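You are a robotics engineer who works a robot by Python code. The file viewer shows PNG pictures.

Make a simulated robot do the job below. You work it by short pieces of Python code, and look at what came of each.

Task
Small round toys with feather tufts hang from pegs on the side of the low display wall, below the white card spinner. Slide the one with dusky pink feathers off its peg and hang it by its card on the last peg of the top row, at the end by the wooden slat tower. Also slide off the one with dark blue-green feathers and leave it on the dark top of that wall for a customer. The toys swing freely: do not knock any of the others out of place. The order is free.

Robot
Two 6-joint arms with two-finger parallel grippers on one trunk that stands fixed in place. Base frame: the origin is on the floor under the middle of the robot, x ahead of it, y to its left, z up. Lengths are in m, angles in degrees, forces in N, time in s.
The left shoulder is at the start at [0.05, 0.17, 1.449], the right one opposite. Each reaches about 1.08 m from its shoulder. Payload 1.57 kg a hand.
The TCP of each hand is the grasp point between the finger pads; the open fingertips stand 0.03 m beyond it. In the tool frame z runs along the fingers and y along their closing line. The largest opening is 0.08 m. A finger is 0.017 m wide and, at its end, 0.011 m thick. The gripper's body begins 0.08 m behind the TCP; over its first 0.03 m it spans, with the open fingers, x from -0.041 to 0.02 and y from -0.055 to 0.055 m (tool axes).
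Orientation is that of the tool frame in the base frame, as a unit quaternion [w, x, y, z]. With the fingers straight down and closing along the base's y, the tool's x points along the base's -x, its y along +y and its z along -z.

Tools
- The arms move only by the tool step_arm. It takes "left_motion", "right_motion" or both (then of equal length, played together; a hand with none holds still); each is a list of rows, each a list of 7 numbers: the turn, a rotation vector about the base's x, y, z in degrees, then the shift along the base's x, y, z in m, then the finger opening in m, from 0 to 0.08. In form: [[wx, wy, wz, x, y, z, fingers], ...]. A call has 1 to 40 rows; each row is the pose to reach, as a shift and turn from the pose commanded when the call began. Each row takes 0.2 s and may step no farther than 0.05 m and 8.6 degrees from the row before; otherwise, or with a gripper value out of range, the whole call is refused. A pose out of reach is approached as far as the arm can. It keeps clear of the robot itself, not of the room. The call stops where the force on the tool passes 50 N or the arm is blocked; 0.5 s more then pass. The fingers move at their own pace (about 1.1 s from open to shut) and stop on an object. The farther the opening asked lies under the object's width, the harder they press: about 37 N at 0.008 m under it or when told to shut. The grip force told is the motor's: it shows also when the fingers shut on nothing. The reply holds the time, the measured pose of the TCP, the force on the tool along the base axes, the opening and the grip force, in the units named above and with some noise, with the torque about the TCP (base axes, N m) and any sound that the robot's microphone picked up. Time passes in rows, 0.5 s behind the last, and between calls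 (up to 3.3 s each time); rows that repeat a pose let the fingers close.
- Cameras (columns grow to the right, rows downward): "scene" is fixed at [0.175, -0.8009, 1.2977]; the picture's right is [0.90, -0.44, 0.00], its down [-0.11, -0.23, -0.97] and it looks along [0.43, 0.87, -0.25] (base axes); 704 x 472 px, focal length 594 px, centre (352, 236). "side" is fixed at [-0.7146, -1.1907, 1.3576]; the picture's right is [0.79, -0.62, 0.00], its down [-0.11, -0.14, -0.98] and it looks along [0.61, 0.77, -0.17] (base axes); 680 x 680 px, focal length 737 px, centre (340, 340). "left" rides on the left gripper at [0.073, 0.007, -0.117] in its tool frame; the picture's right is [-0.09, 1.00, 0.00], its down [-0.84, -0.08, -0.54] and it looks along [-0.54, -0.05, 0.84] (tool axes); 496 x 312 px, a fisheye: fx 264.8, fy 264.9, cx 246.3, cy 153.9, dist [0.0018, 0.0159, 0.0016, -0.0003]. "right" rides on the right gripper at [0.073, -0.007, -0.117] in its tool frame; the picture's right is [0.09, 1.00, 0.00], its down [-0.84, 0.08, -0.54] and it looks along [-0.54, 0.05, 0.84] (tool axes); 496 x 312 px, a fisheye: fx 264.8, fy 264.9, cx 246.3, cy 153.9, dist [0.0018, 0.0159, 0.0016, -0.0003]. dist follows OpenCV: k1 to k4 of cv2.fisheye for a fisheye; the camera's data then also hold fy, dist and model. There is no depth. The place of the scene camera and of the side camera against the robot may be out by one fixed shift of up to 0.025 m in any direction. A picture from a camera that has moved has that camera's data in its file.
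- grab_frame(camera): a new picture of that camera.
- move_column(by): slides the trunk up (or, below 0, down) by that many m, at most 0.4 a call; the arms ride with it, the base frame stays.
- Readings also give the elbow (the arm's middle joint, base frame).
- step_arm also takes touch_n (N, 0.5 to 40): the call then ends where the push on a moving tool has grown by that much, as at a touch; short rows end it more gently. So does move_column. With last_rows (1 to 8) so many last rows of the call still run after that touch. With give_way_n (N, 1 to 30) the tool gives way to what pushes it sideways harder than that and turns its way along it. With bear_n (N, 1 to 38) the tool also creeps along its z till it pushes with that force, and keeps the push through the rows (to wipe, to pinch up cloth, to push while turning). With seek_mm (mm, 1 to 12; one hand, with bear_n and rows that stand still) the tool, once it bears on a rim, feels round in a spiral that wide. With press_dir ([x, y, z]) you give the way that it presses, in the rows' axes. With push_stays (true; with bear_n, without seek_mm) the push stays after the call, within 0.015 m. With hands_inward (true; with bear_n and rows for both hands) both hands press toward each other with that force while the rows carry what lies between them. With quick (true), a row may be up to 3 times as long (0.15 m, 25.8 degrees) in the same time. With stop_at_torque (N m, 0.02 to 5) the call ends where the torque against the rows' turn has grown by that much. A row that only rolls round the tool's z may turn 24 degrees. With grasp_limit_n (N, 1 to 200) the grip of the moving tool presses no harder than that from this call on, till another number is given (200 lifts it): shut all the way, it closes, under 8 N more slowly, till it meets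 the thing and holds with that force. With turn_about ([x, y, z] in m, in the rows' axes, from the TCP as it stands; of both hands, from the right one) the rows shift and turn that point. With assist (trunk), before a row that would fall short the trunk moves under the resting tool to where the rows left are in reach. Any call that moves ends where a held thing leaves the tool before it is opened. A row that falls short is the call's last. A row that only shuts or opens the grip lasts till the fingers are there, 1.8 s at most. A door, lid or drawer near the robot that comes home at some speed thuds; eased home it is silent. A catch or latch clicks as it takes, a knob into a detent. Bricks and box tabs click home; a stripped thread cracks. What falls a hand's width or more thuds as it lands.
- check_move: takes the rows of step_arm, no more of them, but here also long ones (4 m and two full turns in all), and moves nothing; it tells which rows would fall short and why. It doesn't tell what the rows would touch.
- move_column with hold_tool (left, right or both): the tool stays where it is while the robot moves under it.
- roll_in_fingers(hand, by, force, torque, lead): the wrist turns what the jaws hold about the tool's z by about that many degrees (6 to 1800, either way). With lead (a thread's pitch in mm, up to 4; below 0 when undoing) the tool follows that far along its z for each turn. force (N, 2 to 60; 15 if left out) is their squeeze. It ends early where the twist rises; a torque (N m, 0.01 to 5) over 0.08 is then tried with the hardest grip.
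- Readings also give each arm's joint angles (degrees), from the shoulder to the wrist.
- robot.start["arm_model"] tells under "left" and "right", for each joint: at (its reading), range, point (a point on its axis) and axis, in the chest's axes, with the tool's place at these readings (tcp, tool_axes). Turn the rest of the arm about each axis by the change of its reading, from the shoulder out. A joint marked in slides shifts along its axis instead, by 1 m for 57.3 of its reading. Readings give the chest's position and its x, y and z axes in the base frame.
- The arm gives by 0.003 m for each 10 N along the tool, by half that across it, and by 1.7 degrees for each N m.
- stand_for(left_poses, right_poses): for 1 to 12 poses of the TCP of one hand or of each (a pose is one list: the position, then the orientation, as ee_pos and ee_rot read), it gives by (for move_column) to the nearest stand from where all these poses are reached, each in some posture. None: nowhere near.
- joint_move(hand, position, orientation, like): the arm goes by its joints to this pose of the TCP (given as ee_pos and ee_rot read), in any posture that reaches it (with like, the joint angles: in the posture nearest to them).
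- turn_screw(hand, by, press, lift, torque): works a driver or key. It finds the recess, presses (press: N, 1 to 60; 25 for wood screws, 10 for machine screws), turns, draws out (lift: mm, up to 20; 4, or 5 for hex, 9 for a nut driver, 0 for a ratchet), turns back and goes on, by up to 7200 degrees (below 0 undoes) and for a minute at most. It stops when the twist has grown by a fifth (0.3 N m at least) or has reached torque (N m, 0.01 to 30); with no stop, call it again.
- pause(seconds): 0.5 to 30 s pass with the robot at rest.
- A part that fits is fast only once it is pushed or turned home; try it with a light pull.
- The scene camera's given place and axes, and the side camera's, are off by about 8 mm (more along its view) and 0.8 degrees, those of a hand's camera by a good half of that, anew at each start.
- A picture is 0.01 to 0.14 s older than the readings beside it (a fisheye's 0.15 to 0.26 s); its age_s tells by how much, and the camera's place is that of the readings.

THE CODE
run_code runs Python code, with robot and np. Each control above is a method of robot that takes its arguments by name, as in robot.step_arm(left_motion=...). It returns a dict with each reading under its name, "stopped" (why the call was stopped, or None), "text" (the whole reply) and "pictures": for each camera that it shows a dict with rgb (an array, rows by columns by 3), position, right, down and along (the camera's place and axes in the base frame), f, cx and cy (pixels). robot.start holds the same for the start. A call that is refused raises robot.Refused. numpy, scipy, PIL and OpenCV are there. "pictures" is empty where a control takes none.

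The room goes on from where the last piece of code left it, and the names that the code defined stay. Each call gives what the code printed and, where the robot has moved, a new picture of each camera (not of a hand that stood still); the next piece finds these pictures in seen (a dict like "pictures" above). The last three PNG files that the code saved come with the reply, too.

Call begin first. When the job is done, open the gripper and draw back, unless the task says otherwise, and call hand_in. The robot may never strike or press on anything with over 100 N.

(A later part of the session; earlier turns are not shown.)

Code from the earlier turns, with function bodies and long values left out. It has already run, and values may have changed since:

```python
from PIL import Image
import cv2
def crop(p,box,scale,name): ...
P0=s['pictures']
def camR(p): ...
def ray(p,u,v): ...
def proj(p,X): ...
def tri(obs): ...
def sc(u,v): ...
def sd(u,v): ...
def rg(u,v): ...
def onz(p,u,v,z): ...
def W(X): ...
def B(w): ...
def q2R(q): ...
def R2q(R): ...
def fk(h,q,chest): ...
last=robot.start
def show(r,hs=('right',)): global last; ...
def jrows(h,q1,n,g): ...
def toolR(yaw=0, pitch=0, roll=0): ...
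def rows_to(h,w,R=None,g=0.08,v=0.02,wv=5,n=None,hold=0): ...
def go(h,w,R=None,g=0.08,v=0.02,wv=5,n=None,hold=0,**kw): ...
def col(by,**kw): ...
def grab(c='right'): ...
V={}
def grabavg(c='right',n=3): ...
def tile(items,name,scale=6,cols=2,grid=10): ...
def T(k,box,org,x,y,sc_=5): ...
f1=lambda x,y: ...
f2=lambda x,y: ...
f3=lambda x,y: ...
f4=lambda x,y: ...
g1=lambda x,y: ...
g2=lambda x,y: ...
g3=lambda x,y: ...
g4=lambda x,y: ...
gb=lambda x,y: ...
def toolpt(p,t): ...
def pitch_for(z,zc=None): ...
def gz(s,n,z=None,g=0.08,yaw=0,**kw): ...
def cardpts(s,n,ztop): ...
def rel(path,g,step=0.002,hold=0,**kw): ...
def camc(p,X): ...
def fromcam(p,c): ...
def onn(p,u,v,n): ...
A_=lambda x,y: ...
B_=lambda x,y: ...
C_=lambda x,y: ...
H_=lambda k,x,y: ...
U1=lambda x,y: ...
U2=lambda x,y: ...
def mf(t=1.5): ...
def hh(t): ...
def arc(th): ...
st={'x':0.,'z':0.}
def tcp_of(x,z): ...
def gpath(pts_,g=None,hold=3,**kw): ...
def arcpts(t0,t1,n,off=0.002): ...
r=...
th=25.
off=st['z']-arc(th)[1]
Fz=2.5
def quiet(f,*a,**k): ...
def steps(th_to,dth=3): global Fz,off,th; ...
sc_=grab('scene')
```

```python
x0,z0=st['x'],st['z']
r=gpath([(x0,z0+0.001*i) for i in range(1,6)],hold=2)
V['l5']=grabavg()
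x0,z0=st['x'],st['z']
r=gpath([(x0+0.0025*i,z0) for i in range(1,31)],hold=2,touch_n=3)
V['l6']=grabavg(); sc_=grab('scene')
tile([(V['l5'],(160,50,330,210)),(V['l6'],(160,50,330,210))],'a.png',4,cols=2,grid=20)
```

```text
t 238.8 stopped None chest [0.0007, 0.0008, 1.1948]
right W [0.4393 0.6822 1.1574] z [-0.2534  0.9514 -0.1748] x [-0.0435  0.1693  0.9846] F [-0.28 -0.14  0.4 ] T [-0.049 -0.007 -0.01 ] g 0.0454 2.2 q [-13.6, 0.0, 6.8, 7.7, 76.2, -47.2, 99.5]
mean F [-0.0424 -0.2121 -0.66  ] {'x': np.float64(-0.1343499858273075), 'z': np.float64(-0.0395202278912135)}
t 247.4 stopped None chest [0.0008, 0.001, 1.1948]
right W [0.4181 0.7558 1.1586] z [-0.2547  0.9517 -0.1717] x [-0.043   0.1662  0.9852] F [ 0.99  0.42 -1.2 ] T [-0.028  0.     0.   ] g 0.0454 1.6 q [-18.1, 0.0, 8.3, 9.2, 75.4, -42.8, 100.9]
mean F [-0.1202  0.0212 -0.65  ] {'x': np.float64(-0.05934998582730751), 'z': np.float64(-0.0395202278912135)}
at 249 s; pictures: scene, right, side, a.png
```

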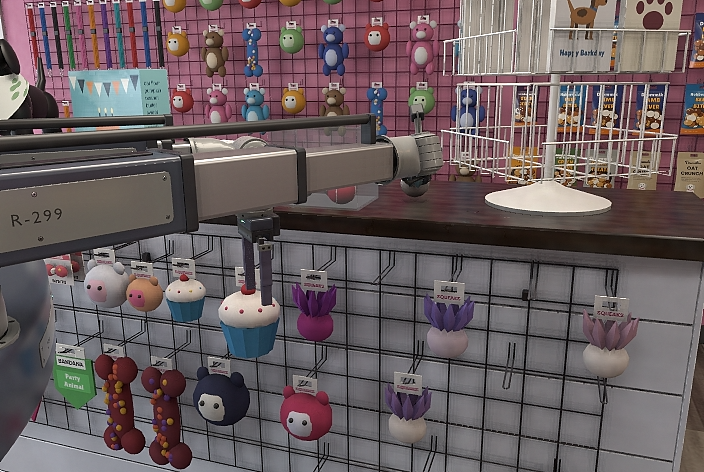

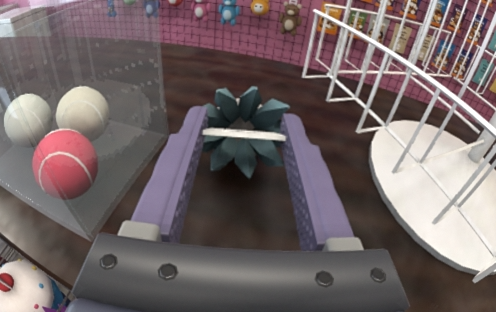

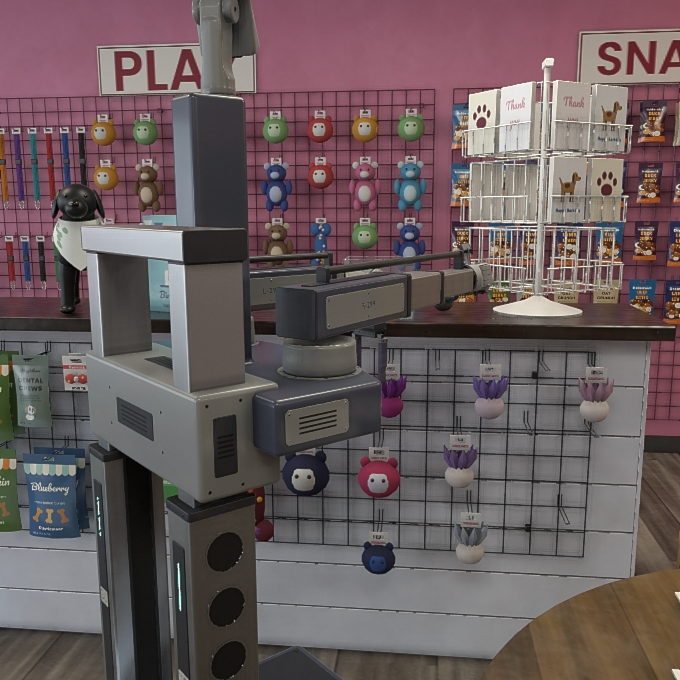

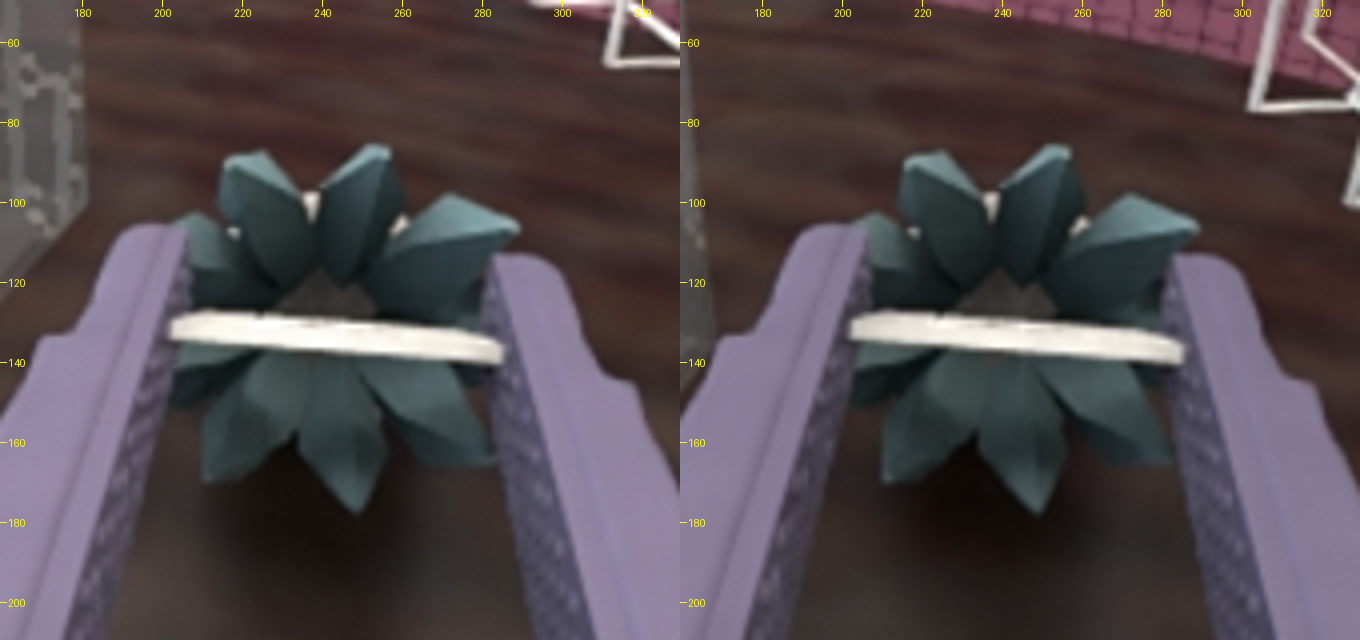

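```python
x0,z0=st['x'],st['z']
quiet(gpath,[(x0,z0-0.001*i) for i in range(1,5)],hold=1); print(W(last['right_mean force']))
def down(n,dz=0.004,fmax=2.5):
    for i in range(n):
        x0,z0=st['x'],st['z']
        ct=np.clip((0.63*0.112+(z0+0.043))/0.112,0,1); ratio=(0.03+0.112*ct)/(0.112*np.sqrt(1-ct**2))
        r=quiet(gpath,[(x0-ratio*dz*a,z0-dz*a) for a in (.25,.5,.75,1)],hold=1); F=W(last['right_mean force'])
        print(round(np.degrees(np.arccos(ct))),np.round([st['x'],st['z']],4),W(last['right_ee_pos']),F,last['right_grip_width'],last['right_grip_force'],r['stopped'])
        if r['stopped'] or F[2]>fmax: break
down(8)
V['l7']=grabavg(); sc_=grab('scene')
tile([(V['l7'],(160,40,330,200)),(sc_,(330,90,490,230))],'a.png',4,cols=2,grid=20)
```

```text
[ 0.2333  0.1344 -0.59  ]
51 [-0.0639 -0.0475] [0.4195 0.7514 1.1504] [-0.1202  0.2051  0.53  ] 0.0456 3.7 None
54 [-0.0682 -0.0515] [0.4216 0.7453 1.1455] [0.4172 0.2333 0.23  ] 0.0457 2.4 None
56 [-0.0721 -0.0555] [0.4222 0.7431 1.1427] [-0.1838  0.2263  0.4   ] 0.0457 2.9 None
59 [-0.0758 -0.0595] [0.4238 0.7384 1.139 ] [-0.4172 -0.0071  0.11  ] 0.0455 2.7 None
61 [-0.0792 -0.0635] [0.4248 0.7377 1.1352] [ 0.3818 -0.5233  0.62  ] 0.0454 2.5 None
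63 [-0.0824 -0.0675] [0.4255 0.7331 1.1317] [-0.2051  0.1061 -0.04  ] 0.0452 2.0 None
66 [-0.0854 -0.0715] [0.4258 0.7306 1.1273] [ 0.     -0.0707  0.1   ] 0.0453 3.0 None
68 [-0.0882 -0.0755] [0.4262 0.7294 1.1235] [-0.0212 -0.0919  0.31  ] 0.0456 3.1 None
at 274 s; pictures: scene, right, side, a.png
```

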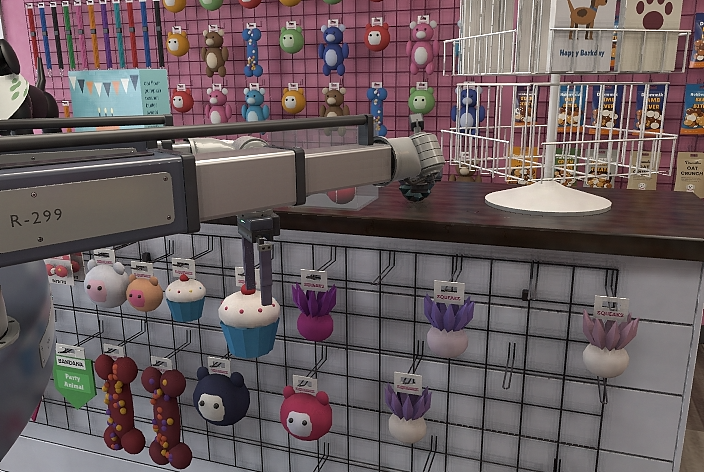

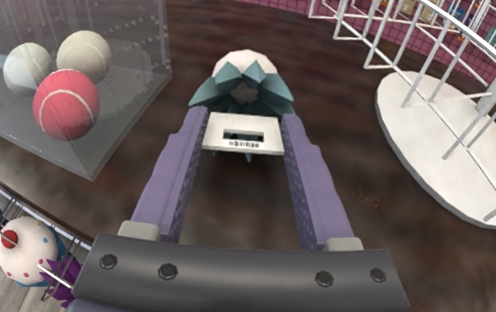

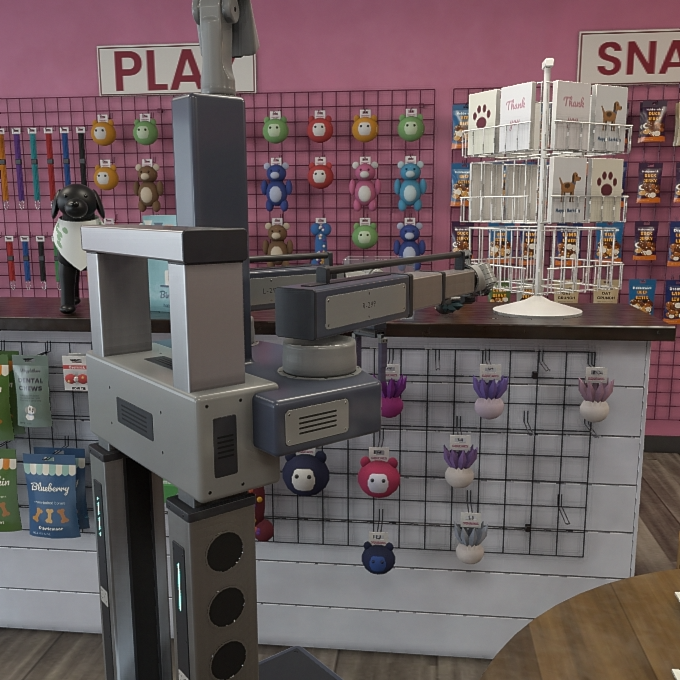

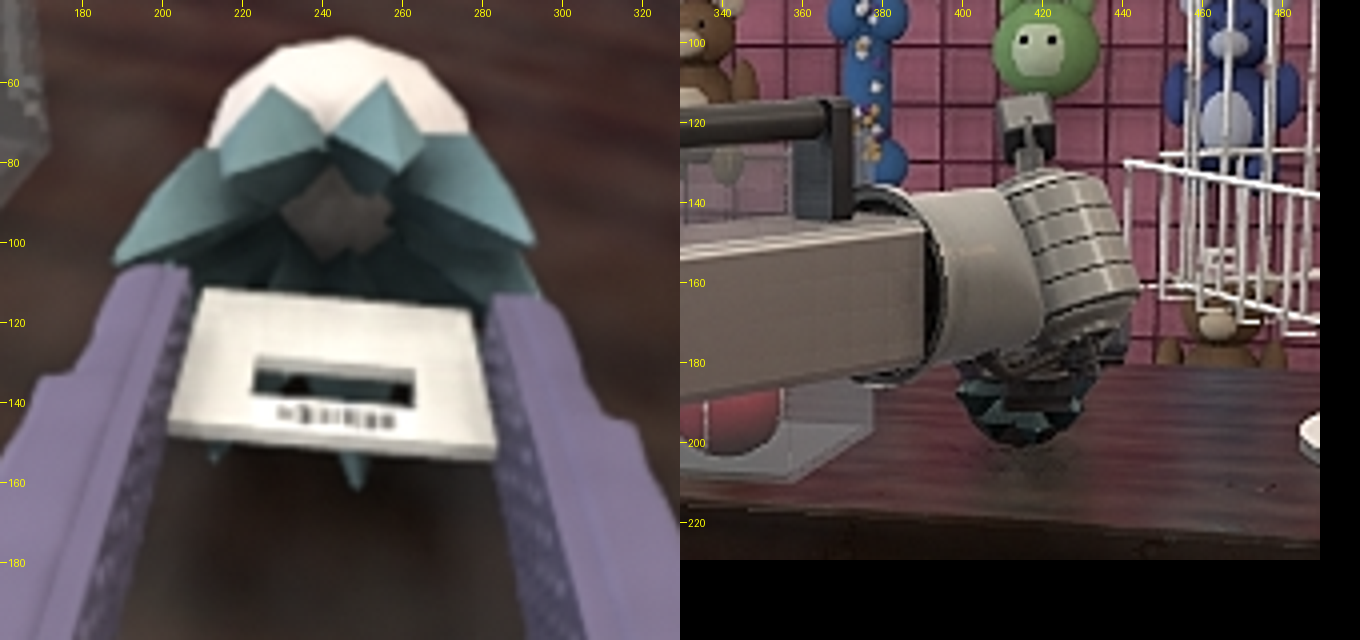

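```python
down(9,dz=0.003,fmax=1.5)
V['l8']=grabavg(); sc_=grab('scene')
tile([(V['l8'],(160,20,330,180)),(sc_,(330,90,490,230))],'a.png',4,cols=2,grid=20)
R=q2R(last['right_ee_rot']); print('finger low corner',W(np.array(last['right_ee_pos'])+R.apply([-0.0085,0,0.03])),'body',W(np.array(last['right_ee_pos'])+R.apply([-0.041,0,-0.08])))
```

```text
70 [-0.0901 -0.0785] [0.4265 0.7266 1.1202] [-0.3041 -0.1344  0.23  ] 0.0453 2.7 None
72 [-0.0919 -0.0815] [0.4277 0.7246 1.1185] [0.0424 0.0283 0.15  ] 0.0456 3.2 None
73 [-0.0937 -0.0845] [0.4274 0.7215 1.1165] [-0.2192  0.0071  0.41  ] 0.0456 2.6 None
75 [-0.0953 -0.0875] [0.4271 0.7211 1.1126] [0.2758 0.0071 0.25  ] 0.0456 3.0 None
77 [-0.0969 -0.0905] [0.4271 0.7198 1.1105] [-0.0212  0.3182  0.31  ] 0.0455 2.7 None
78 [-0.0983 -0.0935] [0.4295 0.7181 1.1081] [-0.2546 -0.495   1.53  ] 0.0456 2.1 None
finger low corner [0.4233 0.7415 1.0884] body [0.4529 0.6315 1.1022]
at 291 s; pictures: scene, right, side, a.png
```

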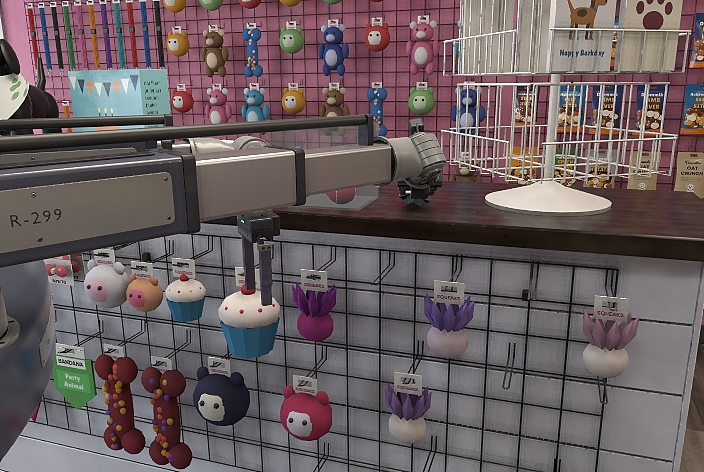

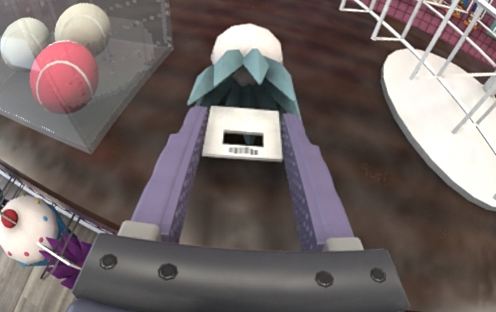

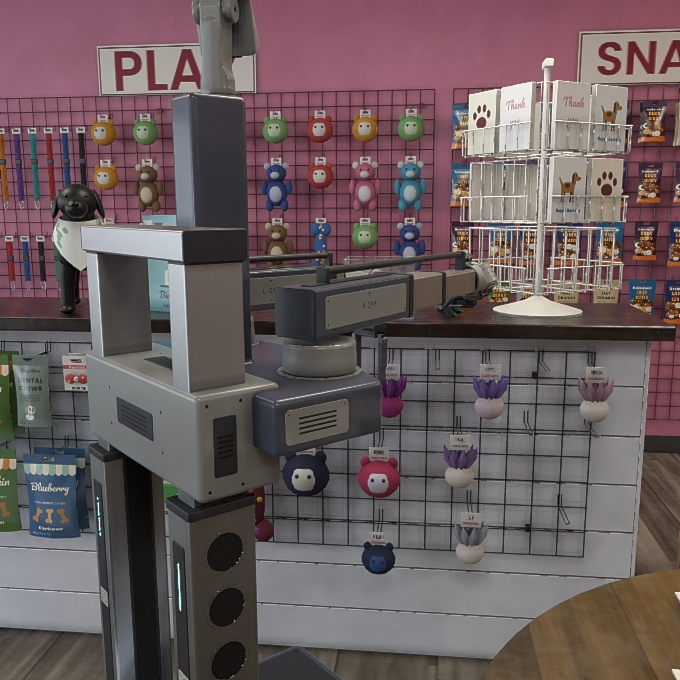

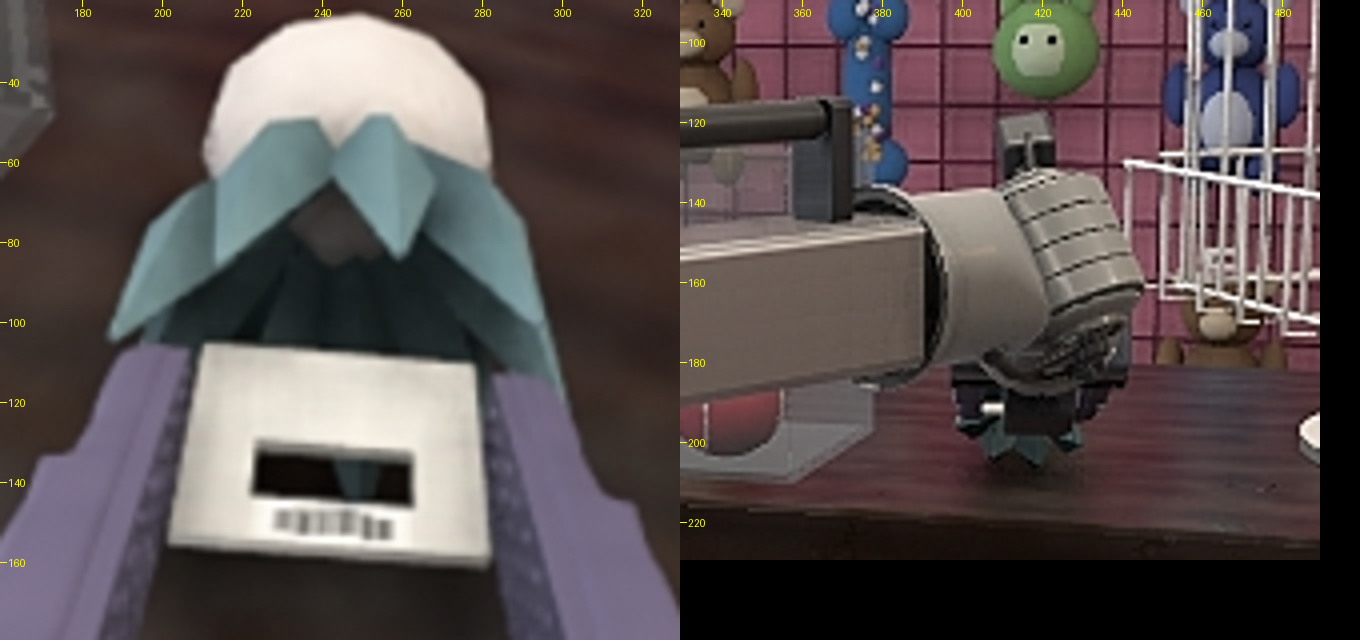

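```python
down(1,dz=0.0015,fmax=1.5)
if W(last['right_mean force'])[2]>1.5:
    x0,z0=st['x'],st['z']
    quiet(gpath,[(x0,z0+0.0015)],hold=1); print(W(last['right_mean force']))
    r=robot.step_arm(right_motion=[[0,0,0,0,0,0,g] for g in (0.049,0.049,0.053,0.053,0.057,0.057,0.061,0.061,0.066,0.066,0.066)]); show(r)
    V['l9']=grabavg()
    print(mf(3))
V['l10']=grabavg(); sc_=grab('scene')
tile([(V['l10'],(160,20,330,180)),(sc_,(330,90,490,230))],'a.png',4,cols=2,grid=20)
```

```text
80 [-0.099 -0.095] [0.4303 0.7172 1.1063] [-0.7    -0.1061  1.39  ] 0.0457 2.8 None
at 294 s; pictures: scene, side, a.png
```

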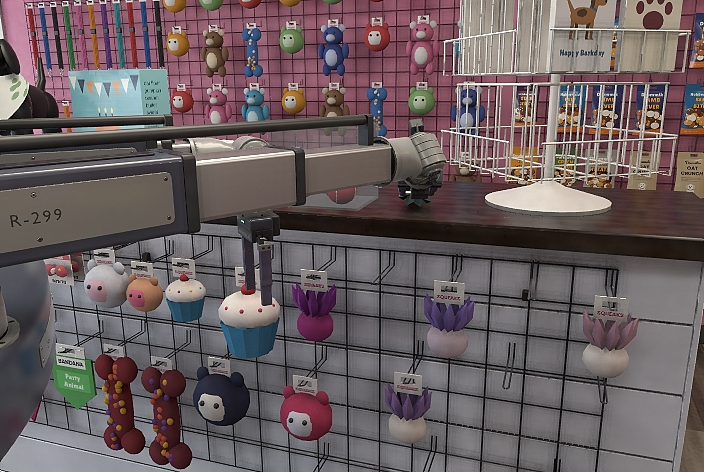

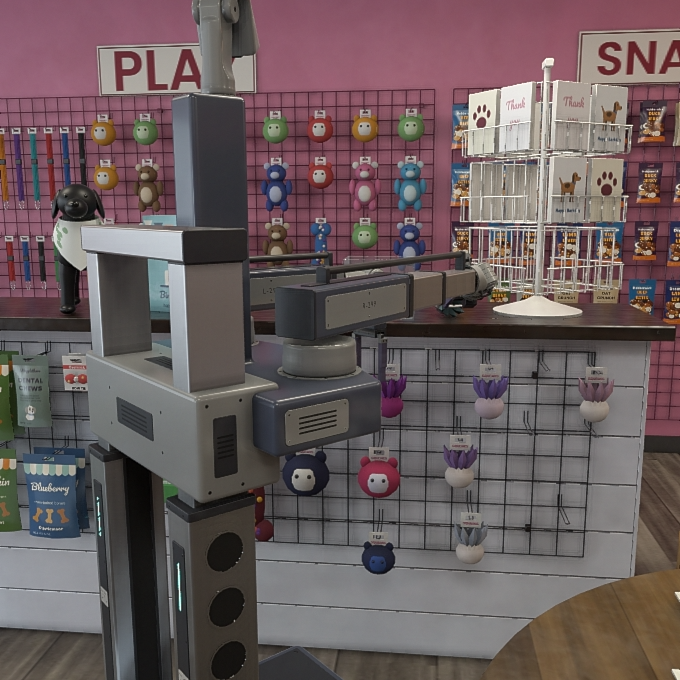

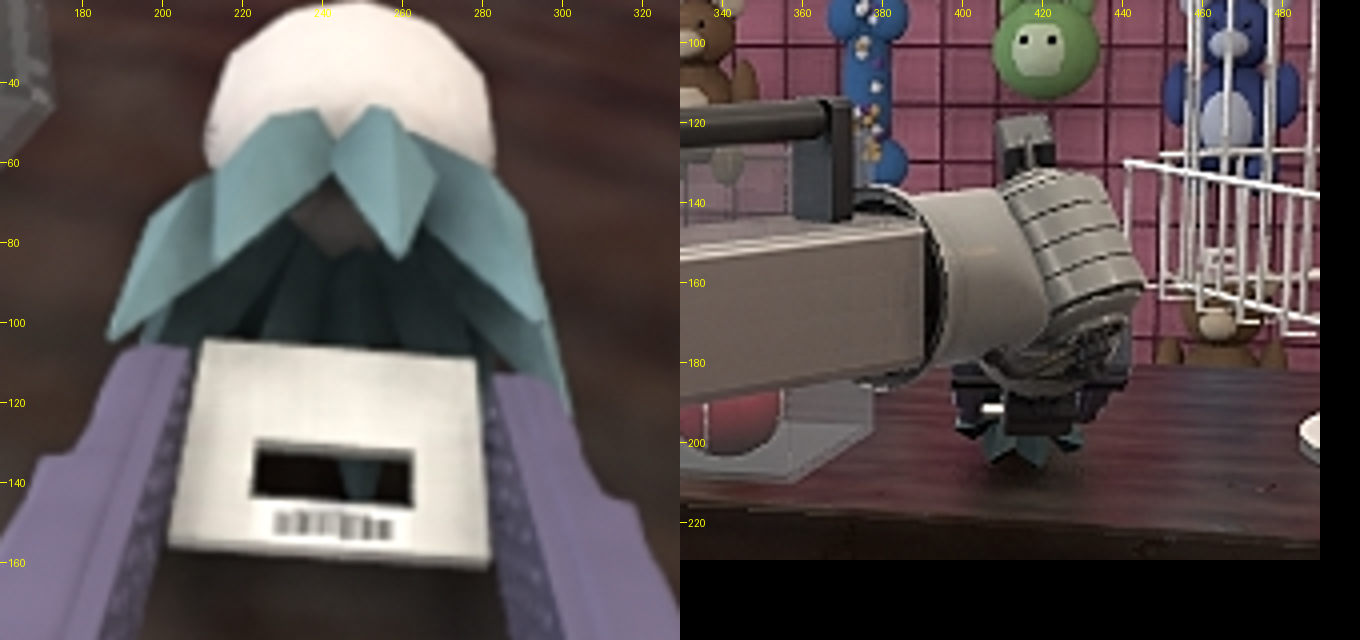

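```python
x0,z0=st['x'],st['z']
quiet(gpath,[(x0,z0+0.001)],hold=1); print(W(last['right_mean force']))
r=robot.step_arm(right_motion=[[0,0,0,0,0,0,g] for g in (0.049,0.049,0.053,0.053,0.057,0.057,0.061,0.061,0.066,0.066,0.066)]); show(r)
V['l9']=grabavg()
print(mf(3))
V['l10']=grabavg(); sc_=grab('scene')
tile([(V['l9'],(160,15,330,180)),(V['l10'],(160,15,330,180))],'a.png',4,cols=2,grid=20)
```

```text
[-0.1344  0.0354  1.4   ]
t 298.6 stopped None chest [0.0007, 0.0009, 1.1948]
right W [0.4303 0.7175 1.1066] z [-0.2365  0.8847 -0.4018] x [-0.1052  0.3878  0.9157] F [ 0.42 -0.28  0.3 ] T [-0.021  0.007  0.01 ] g 0.0661 0.0 q [-16.8, 0.0, 7.8, 8.7, 57.4, -48.1, 112.9]
[-0.0778 -0.0919  0.02  ]
at 303 s; pictures: scene, right, side, a.png
```

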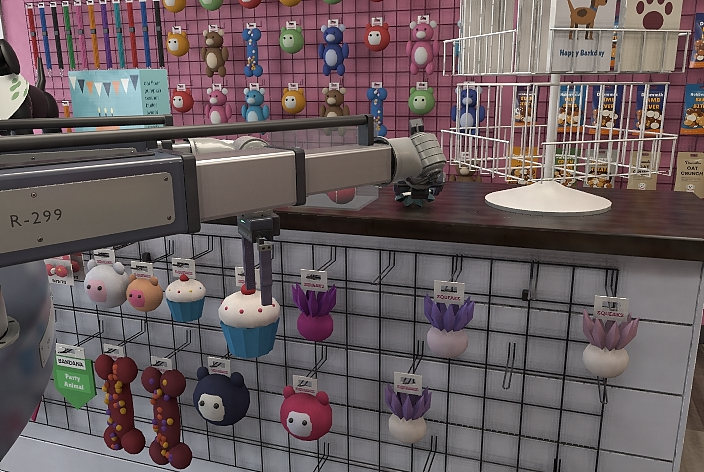

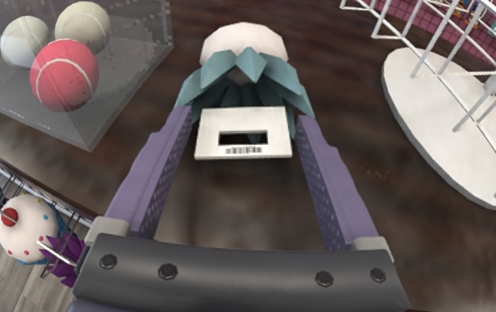

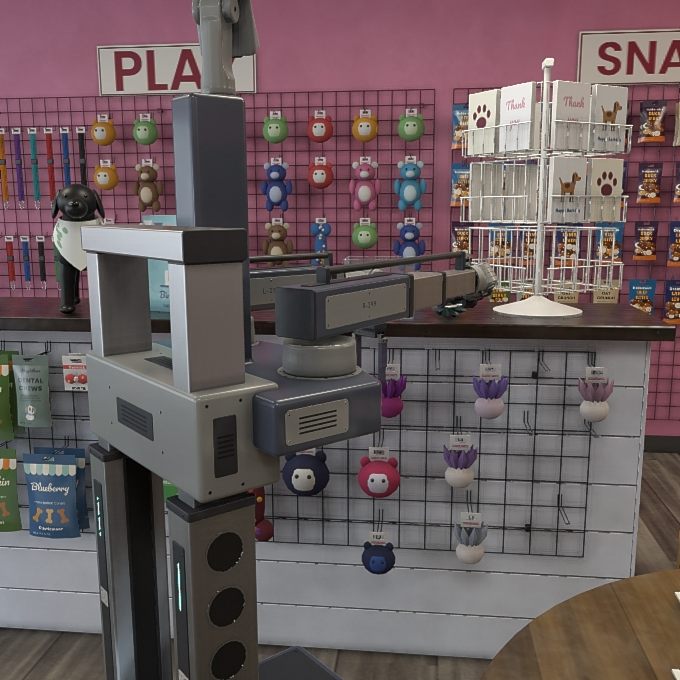

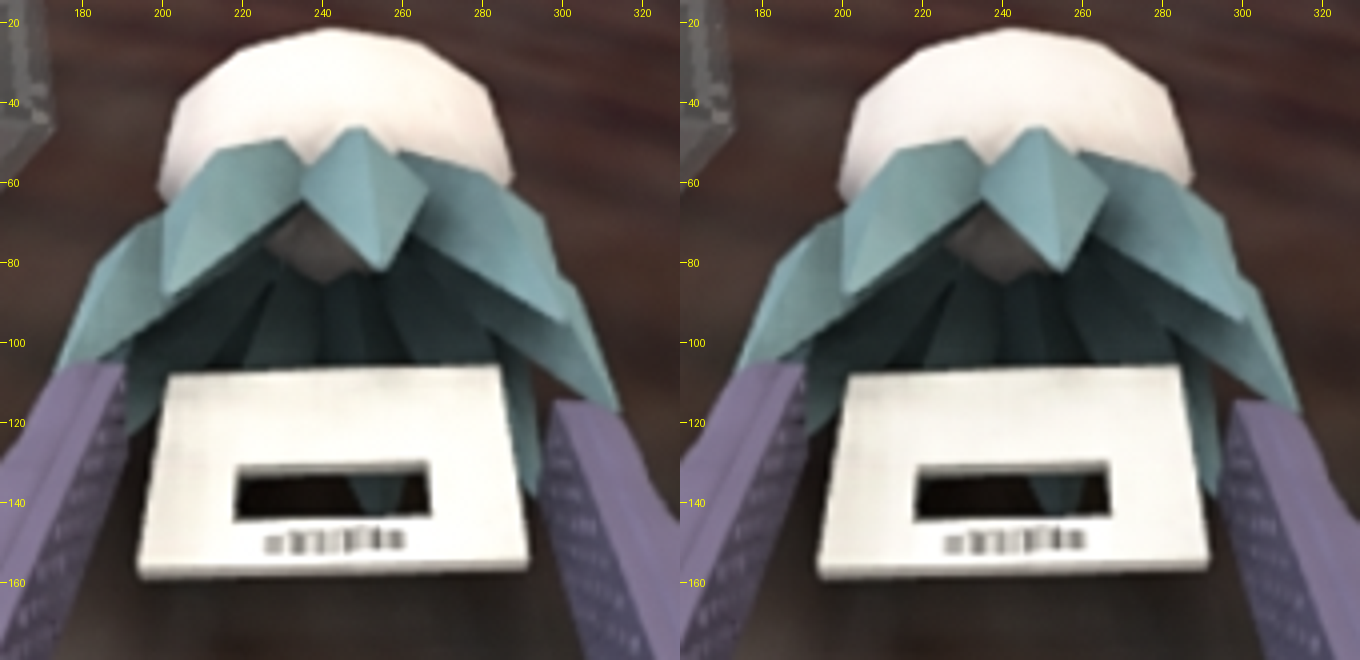

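```python
x0,z0=st['x'],st['z']
r=gpath([(x0,z0)]*3+[(x0-0.004*i,z0+0.0008*i) for i in range(1,21)],g=0.08,hold=1)
V['e1']=grabavg()
col(0.10)
gz(0.60,0.46,yaw=-10,v=0.015)
V['e2']=grabavg()
sc_=grab('scene'); sd_=grab('side')
crop(V['e1'],(0,0,496,312),2.2,'a.png'); crop(V['e2'],(0,0,496,312),2.2,'b.png')
```

```text
t 308.0 stopped None chest [0.0006, 0.0007, 1.1948]
right W [0.4503 0.6392 1.1205] z [-0.2434  0.9104 -0.3346] x [-0.0833  0.3241  0.9424] F [ 0.35  0.64 -0.2 ] T [0.021 0.007 0.   ] g 0.0798 0.0 q [-11.4, 0.0, 6.1, 7.0, 64.7, -51.5, 106.6]
mean F [-0.0707  0.1131 -0.15  ] {'x': np.float64(-0.17899658544884472), 'z': np.float64(-0.07802022789121354)}
t 311.6 stopped None chest [0.0006, 0.0007, 1.2968]
right W [0.4482 0.6394 1.2224] z [-0.2434  0.9104 -0.3346] x [-0.0833  0.3241  0.9424] F [1.13 0.57 0.8 ] T [ 0.    -0.014  0.02 ] g 0.0798 0.2 q [-11.4, 0.0, 6.1, 7.0, 64.6, -51.5, 106.6]
t 317.0 stopped None chest [0.0002, 0.0003, 1.2953]
right W [0.6017 0.4603 1.2955] z [-0.1751  0.9845 -0.    ] x [0. 0. 1.] F [ 0.49 -0.07 -0.8 ] T [-0.014  0.014 -0.01 ] g 0.0798 0.0 q [10.9, 0.0, 4.9, 5.7, 90.1, -66.0, 90.0]
at 317 s; pictures: scene, right, left, side, a.png, b.png
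```

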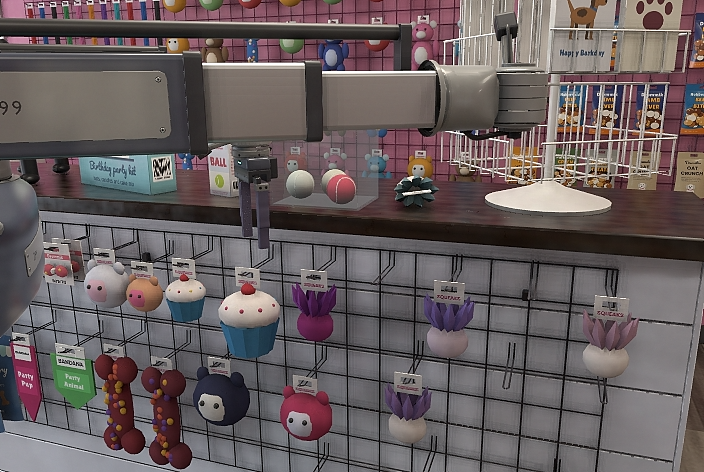

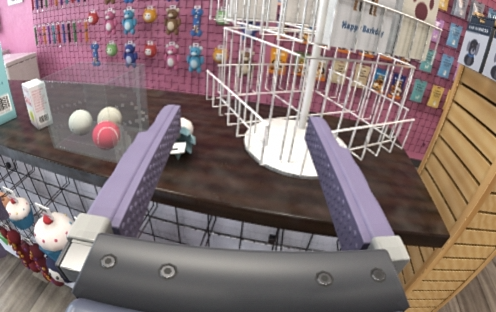

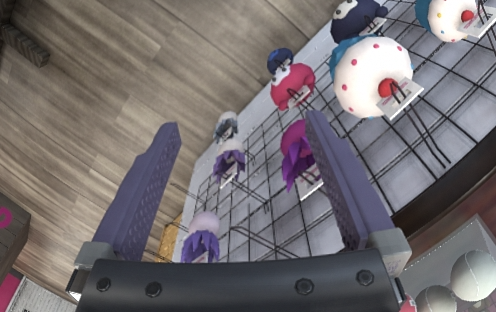

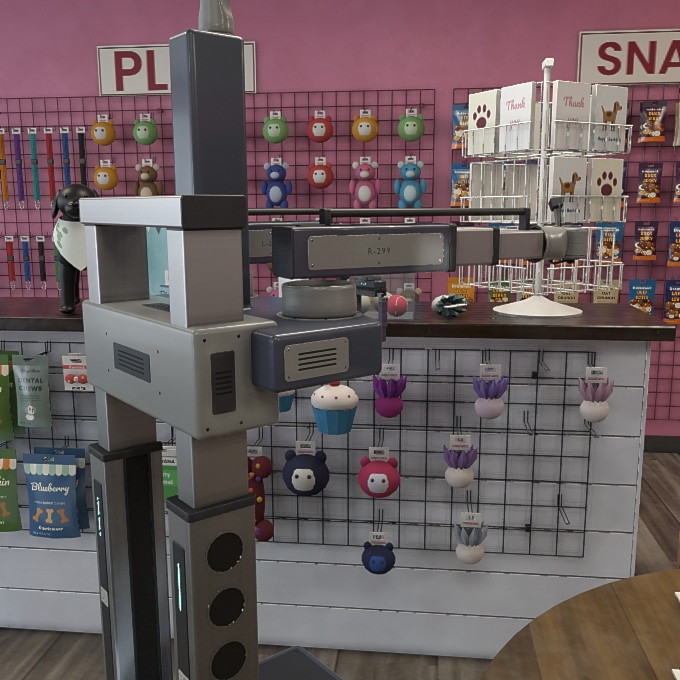

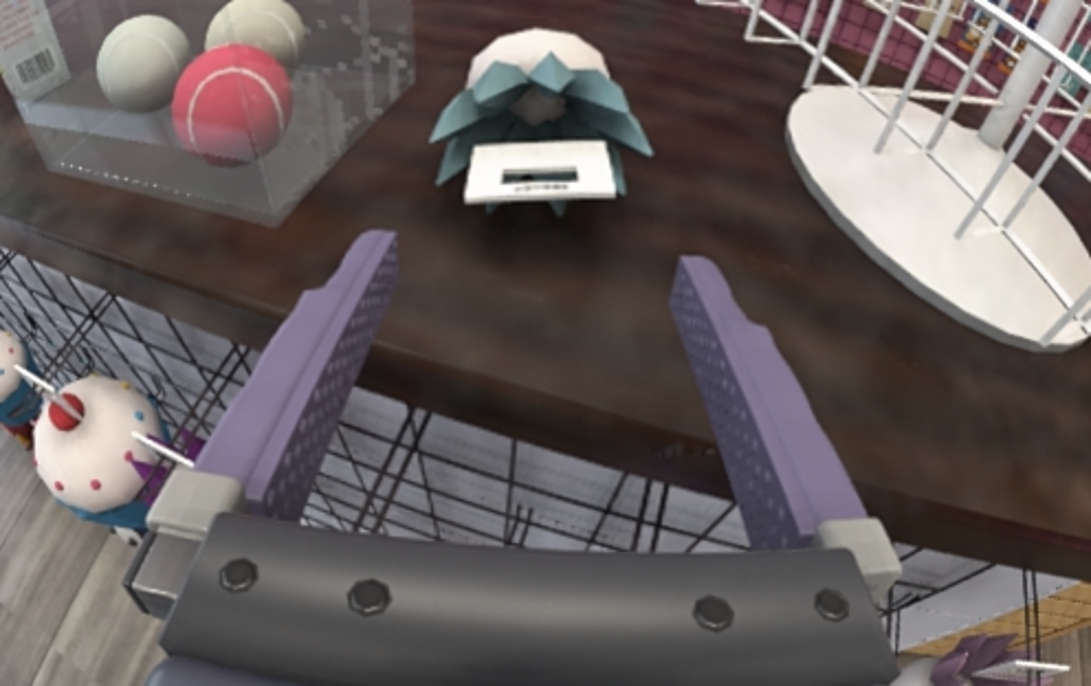

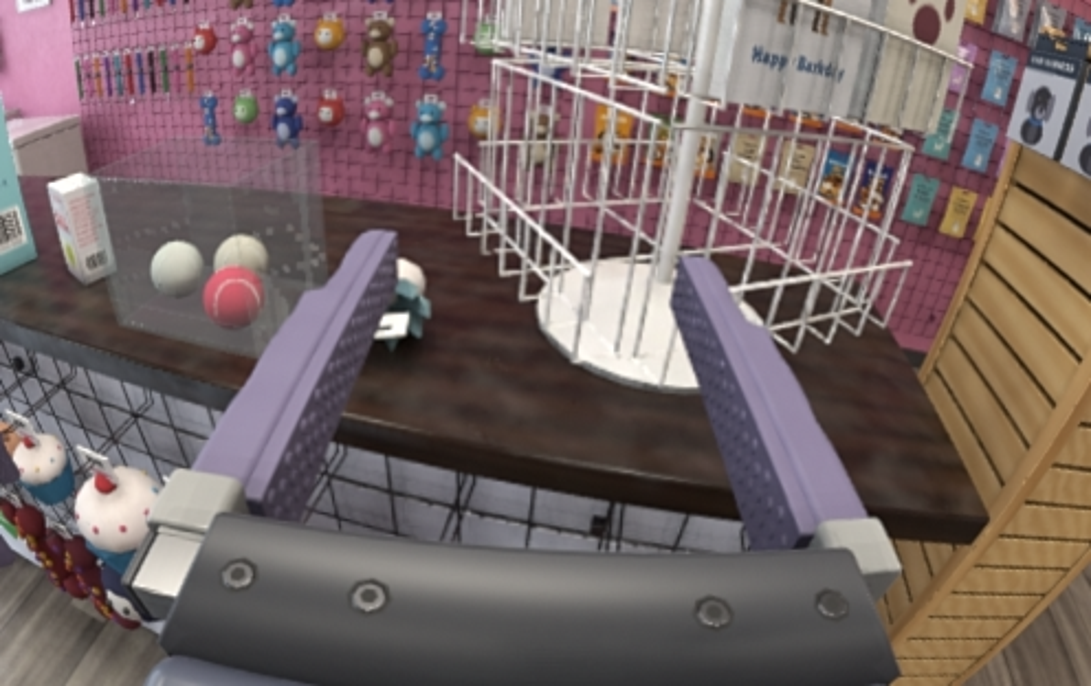

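```python
col(0.15)
a1=grab('scene')
r=robot.pause(seconds=10); show(r,('left','right'))
a2=grab('scene')
def gb_(p): return cv2.GaussianBlur(p['rgb'].astype(np.float32),(0,0),1.0)
d=np.abs(gb_(a2)-gb_(P0['scene'])).max(2); d2=np.abs(gb_(a2)-gb_(a1)).max(2)
print('change over 10 s, px >20:',(d2>20).sum())
Image.fromarray(np.clip(d*4,0,255).astype(np.uint8)).resize((1056,708)).save('a.png')
crop(a2,(360,150,704,472),3.2,'b.png')
```

```text
t 319.7 stopped None chest [0.0006, 0.0002, 1.4446]
right W [0.6011 0.4604 1.4447] z [-0.177   0.9842  0.0019] x [ 0.0009 -0.0018  1.    ] F [0.21 0.07 0.3 ] T [ 0.007 -0.007  0.02 ] g 0.0798 0.0 q [10.8, 0.0, 4.9, 5.7, 90.1, -66.0, 90.0]
t 329.7 stopped None chest [0.0005, 0.0002, 1.4446]
left W [0.2037 0.4554 1.2248] z [ 0.0014  0.0014 -1.    ] x [-0.6957 -0.7183 -0.002 ] F [ 0.    0.28 -0.4 ] T [ 0.021  0.035 -0.01 ] g 0.0801 0.1 q [1.2, 0.0, 0.2, 0.7, 0.0, -89.9, -0.3]
right W [0.601  0.4603 1.445 ] z [-0.1733  0.9849  0.0019] x [ 0.0009 -0.0018  1.    ] F [0.07 0.49 0.3 ] T [0.007 0.021 0.04 ] g 0.0798 0.0 q [10.8, 0.0, 4.9, 5.7, 90.1, -66.0, 90.0]
change over 10 s, px >20: 2
at 330 s; pictures: scene, right, left, side, a.png, b.png
```

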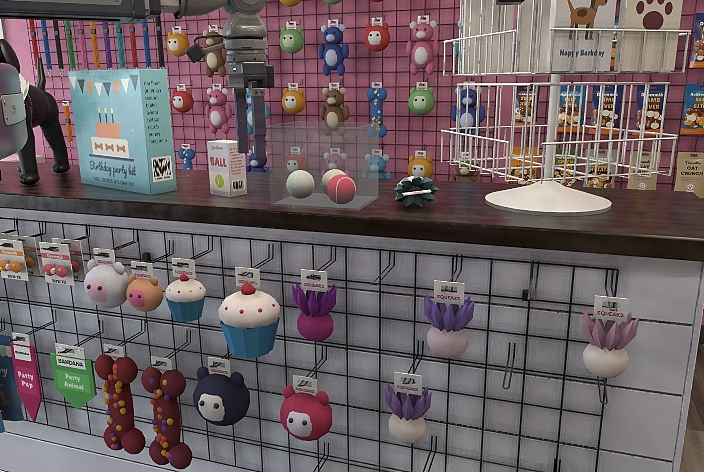

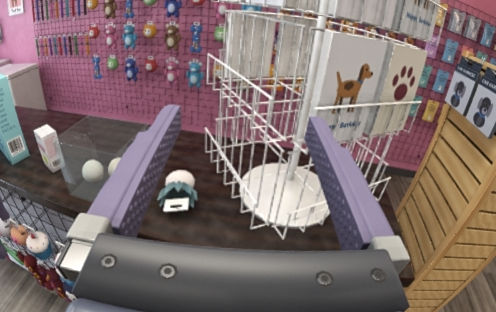

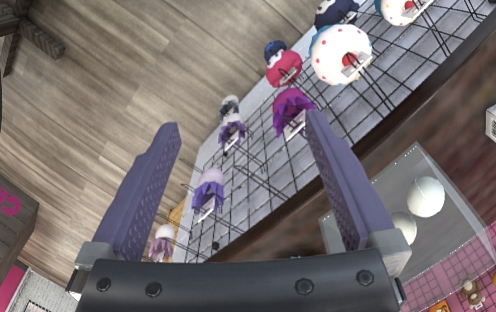

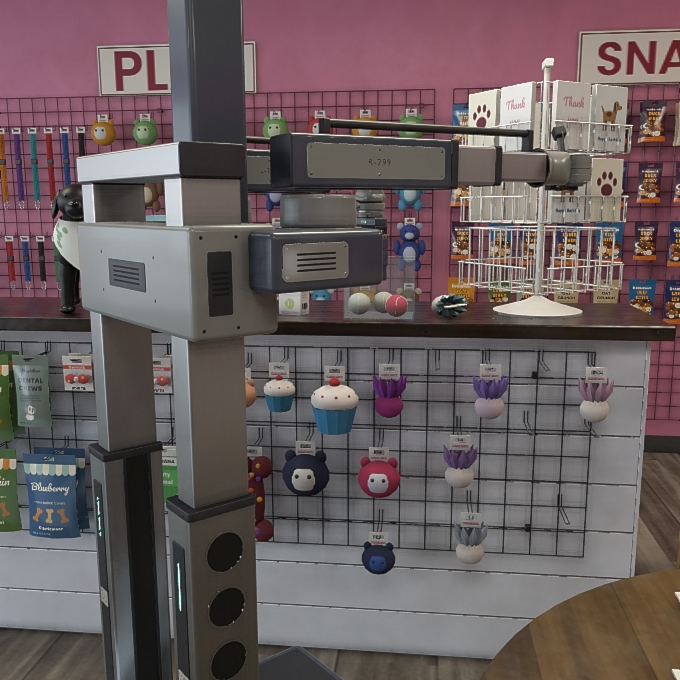

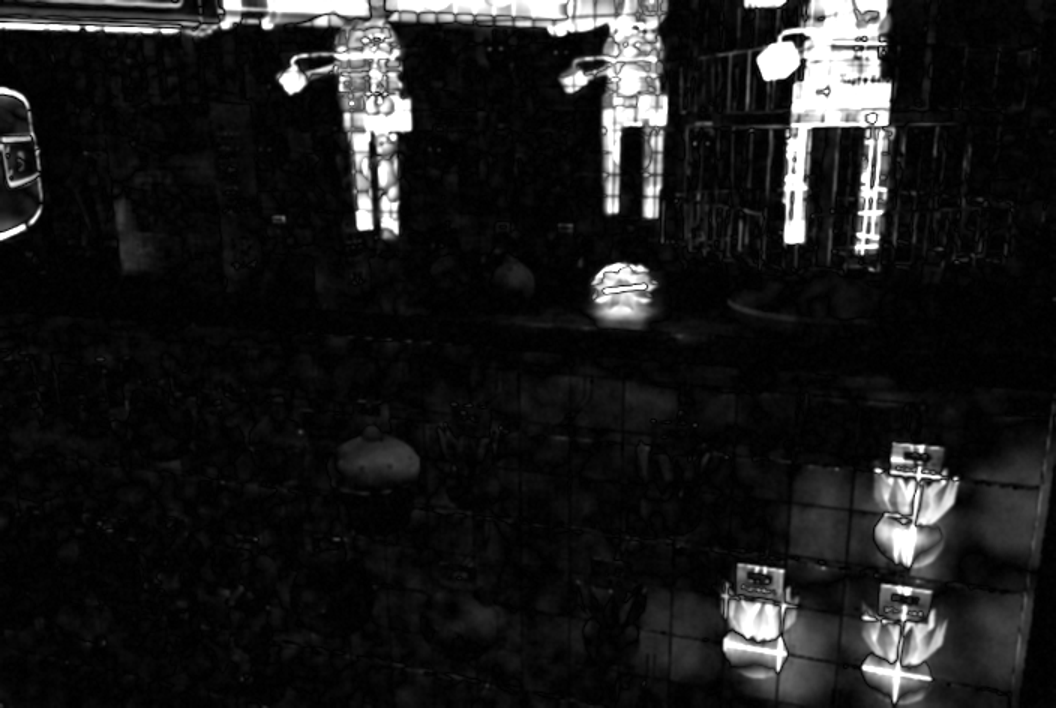

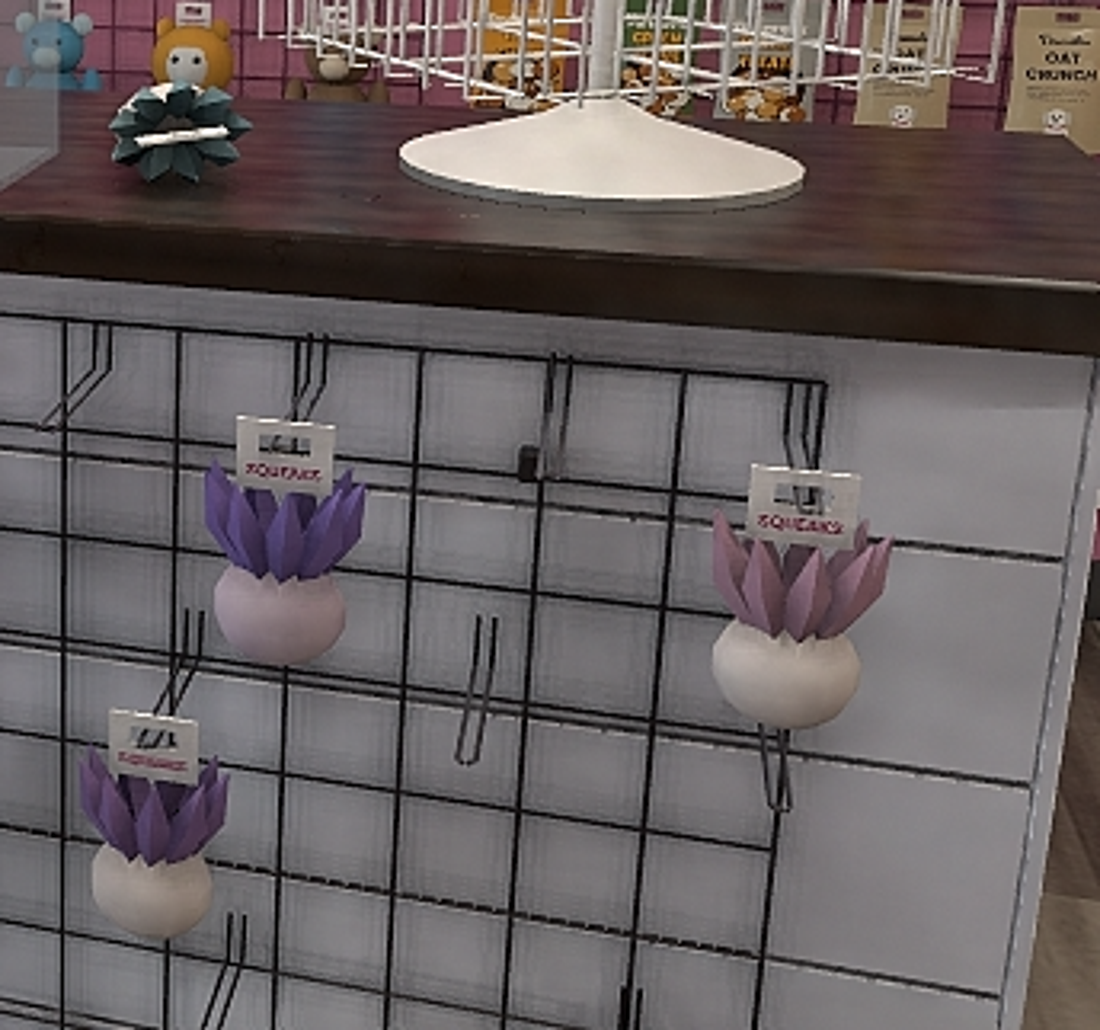

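Request:
hand_in()

```text
Handed in.
```

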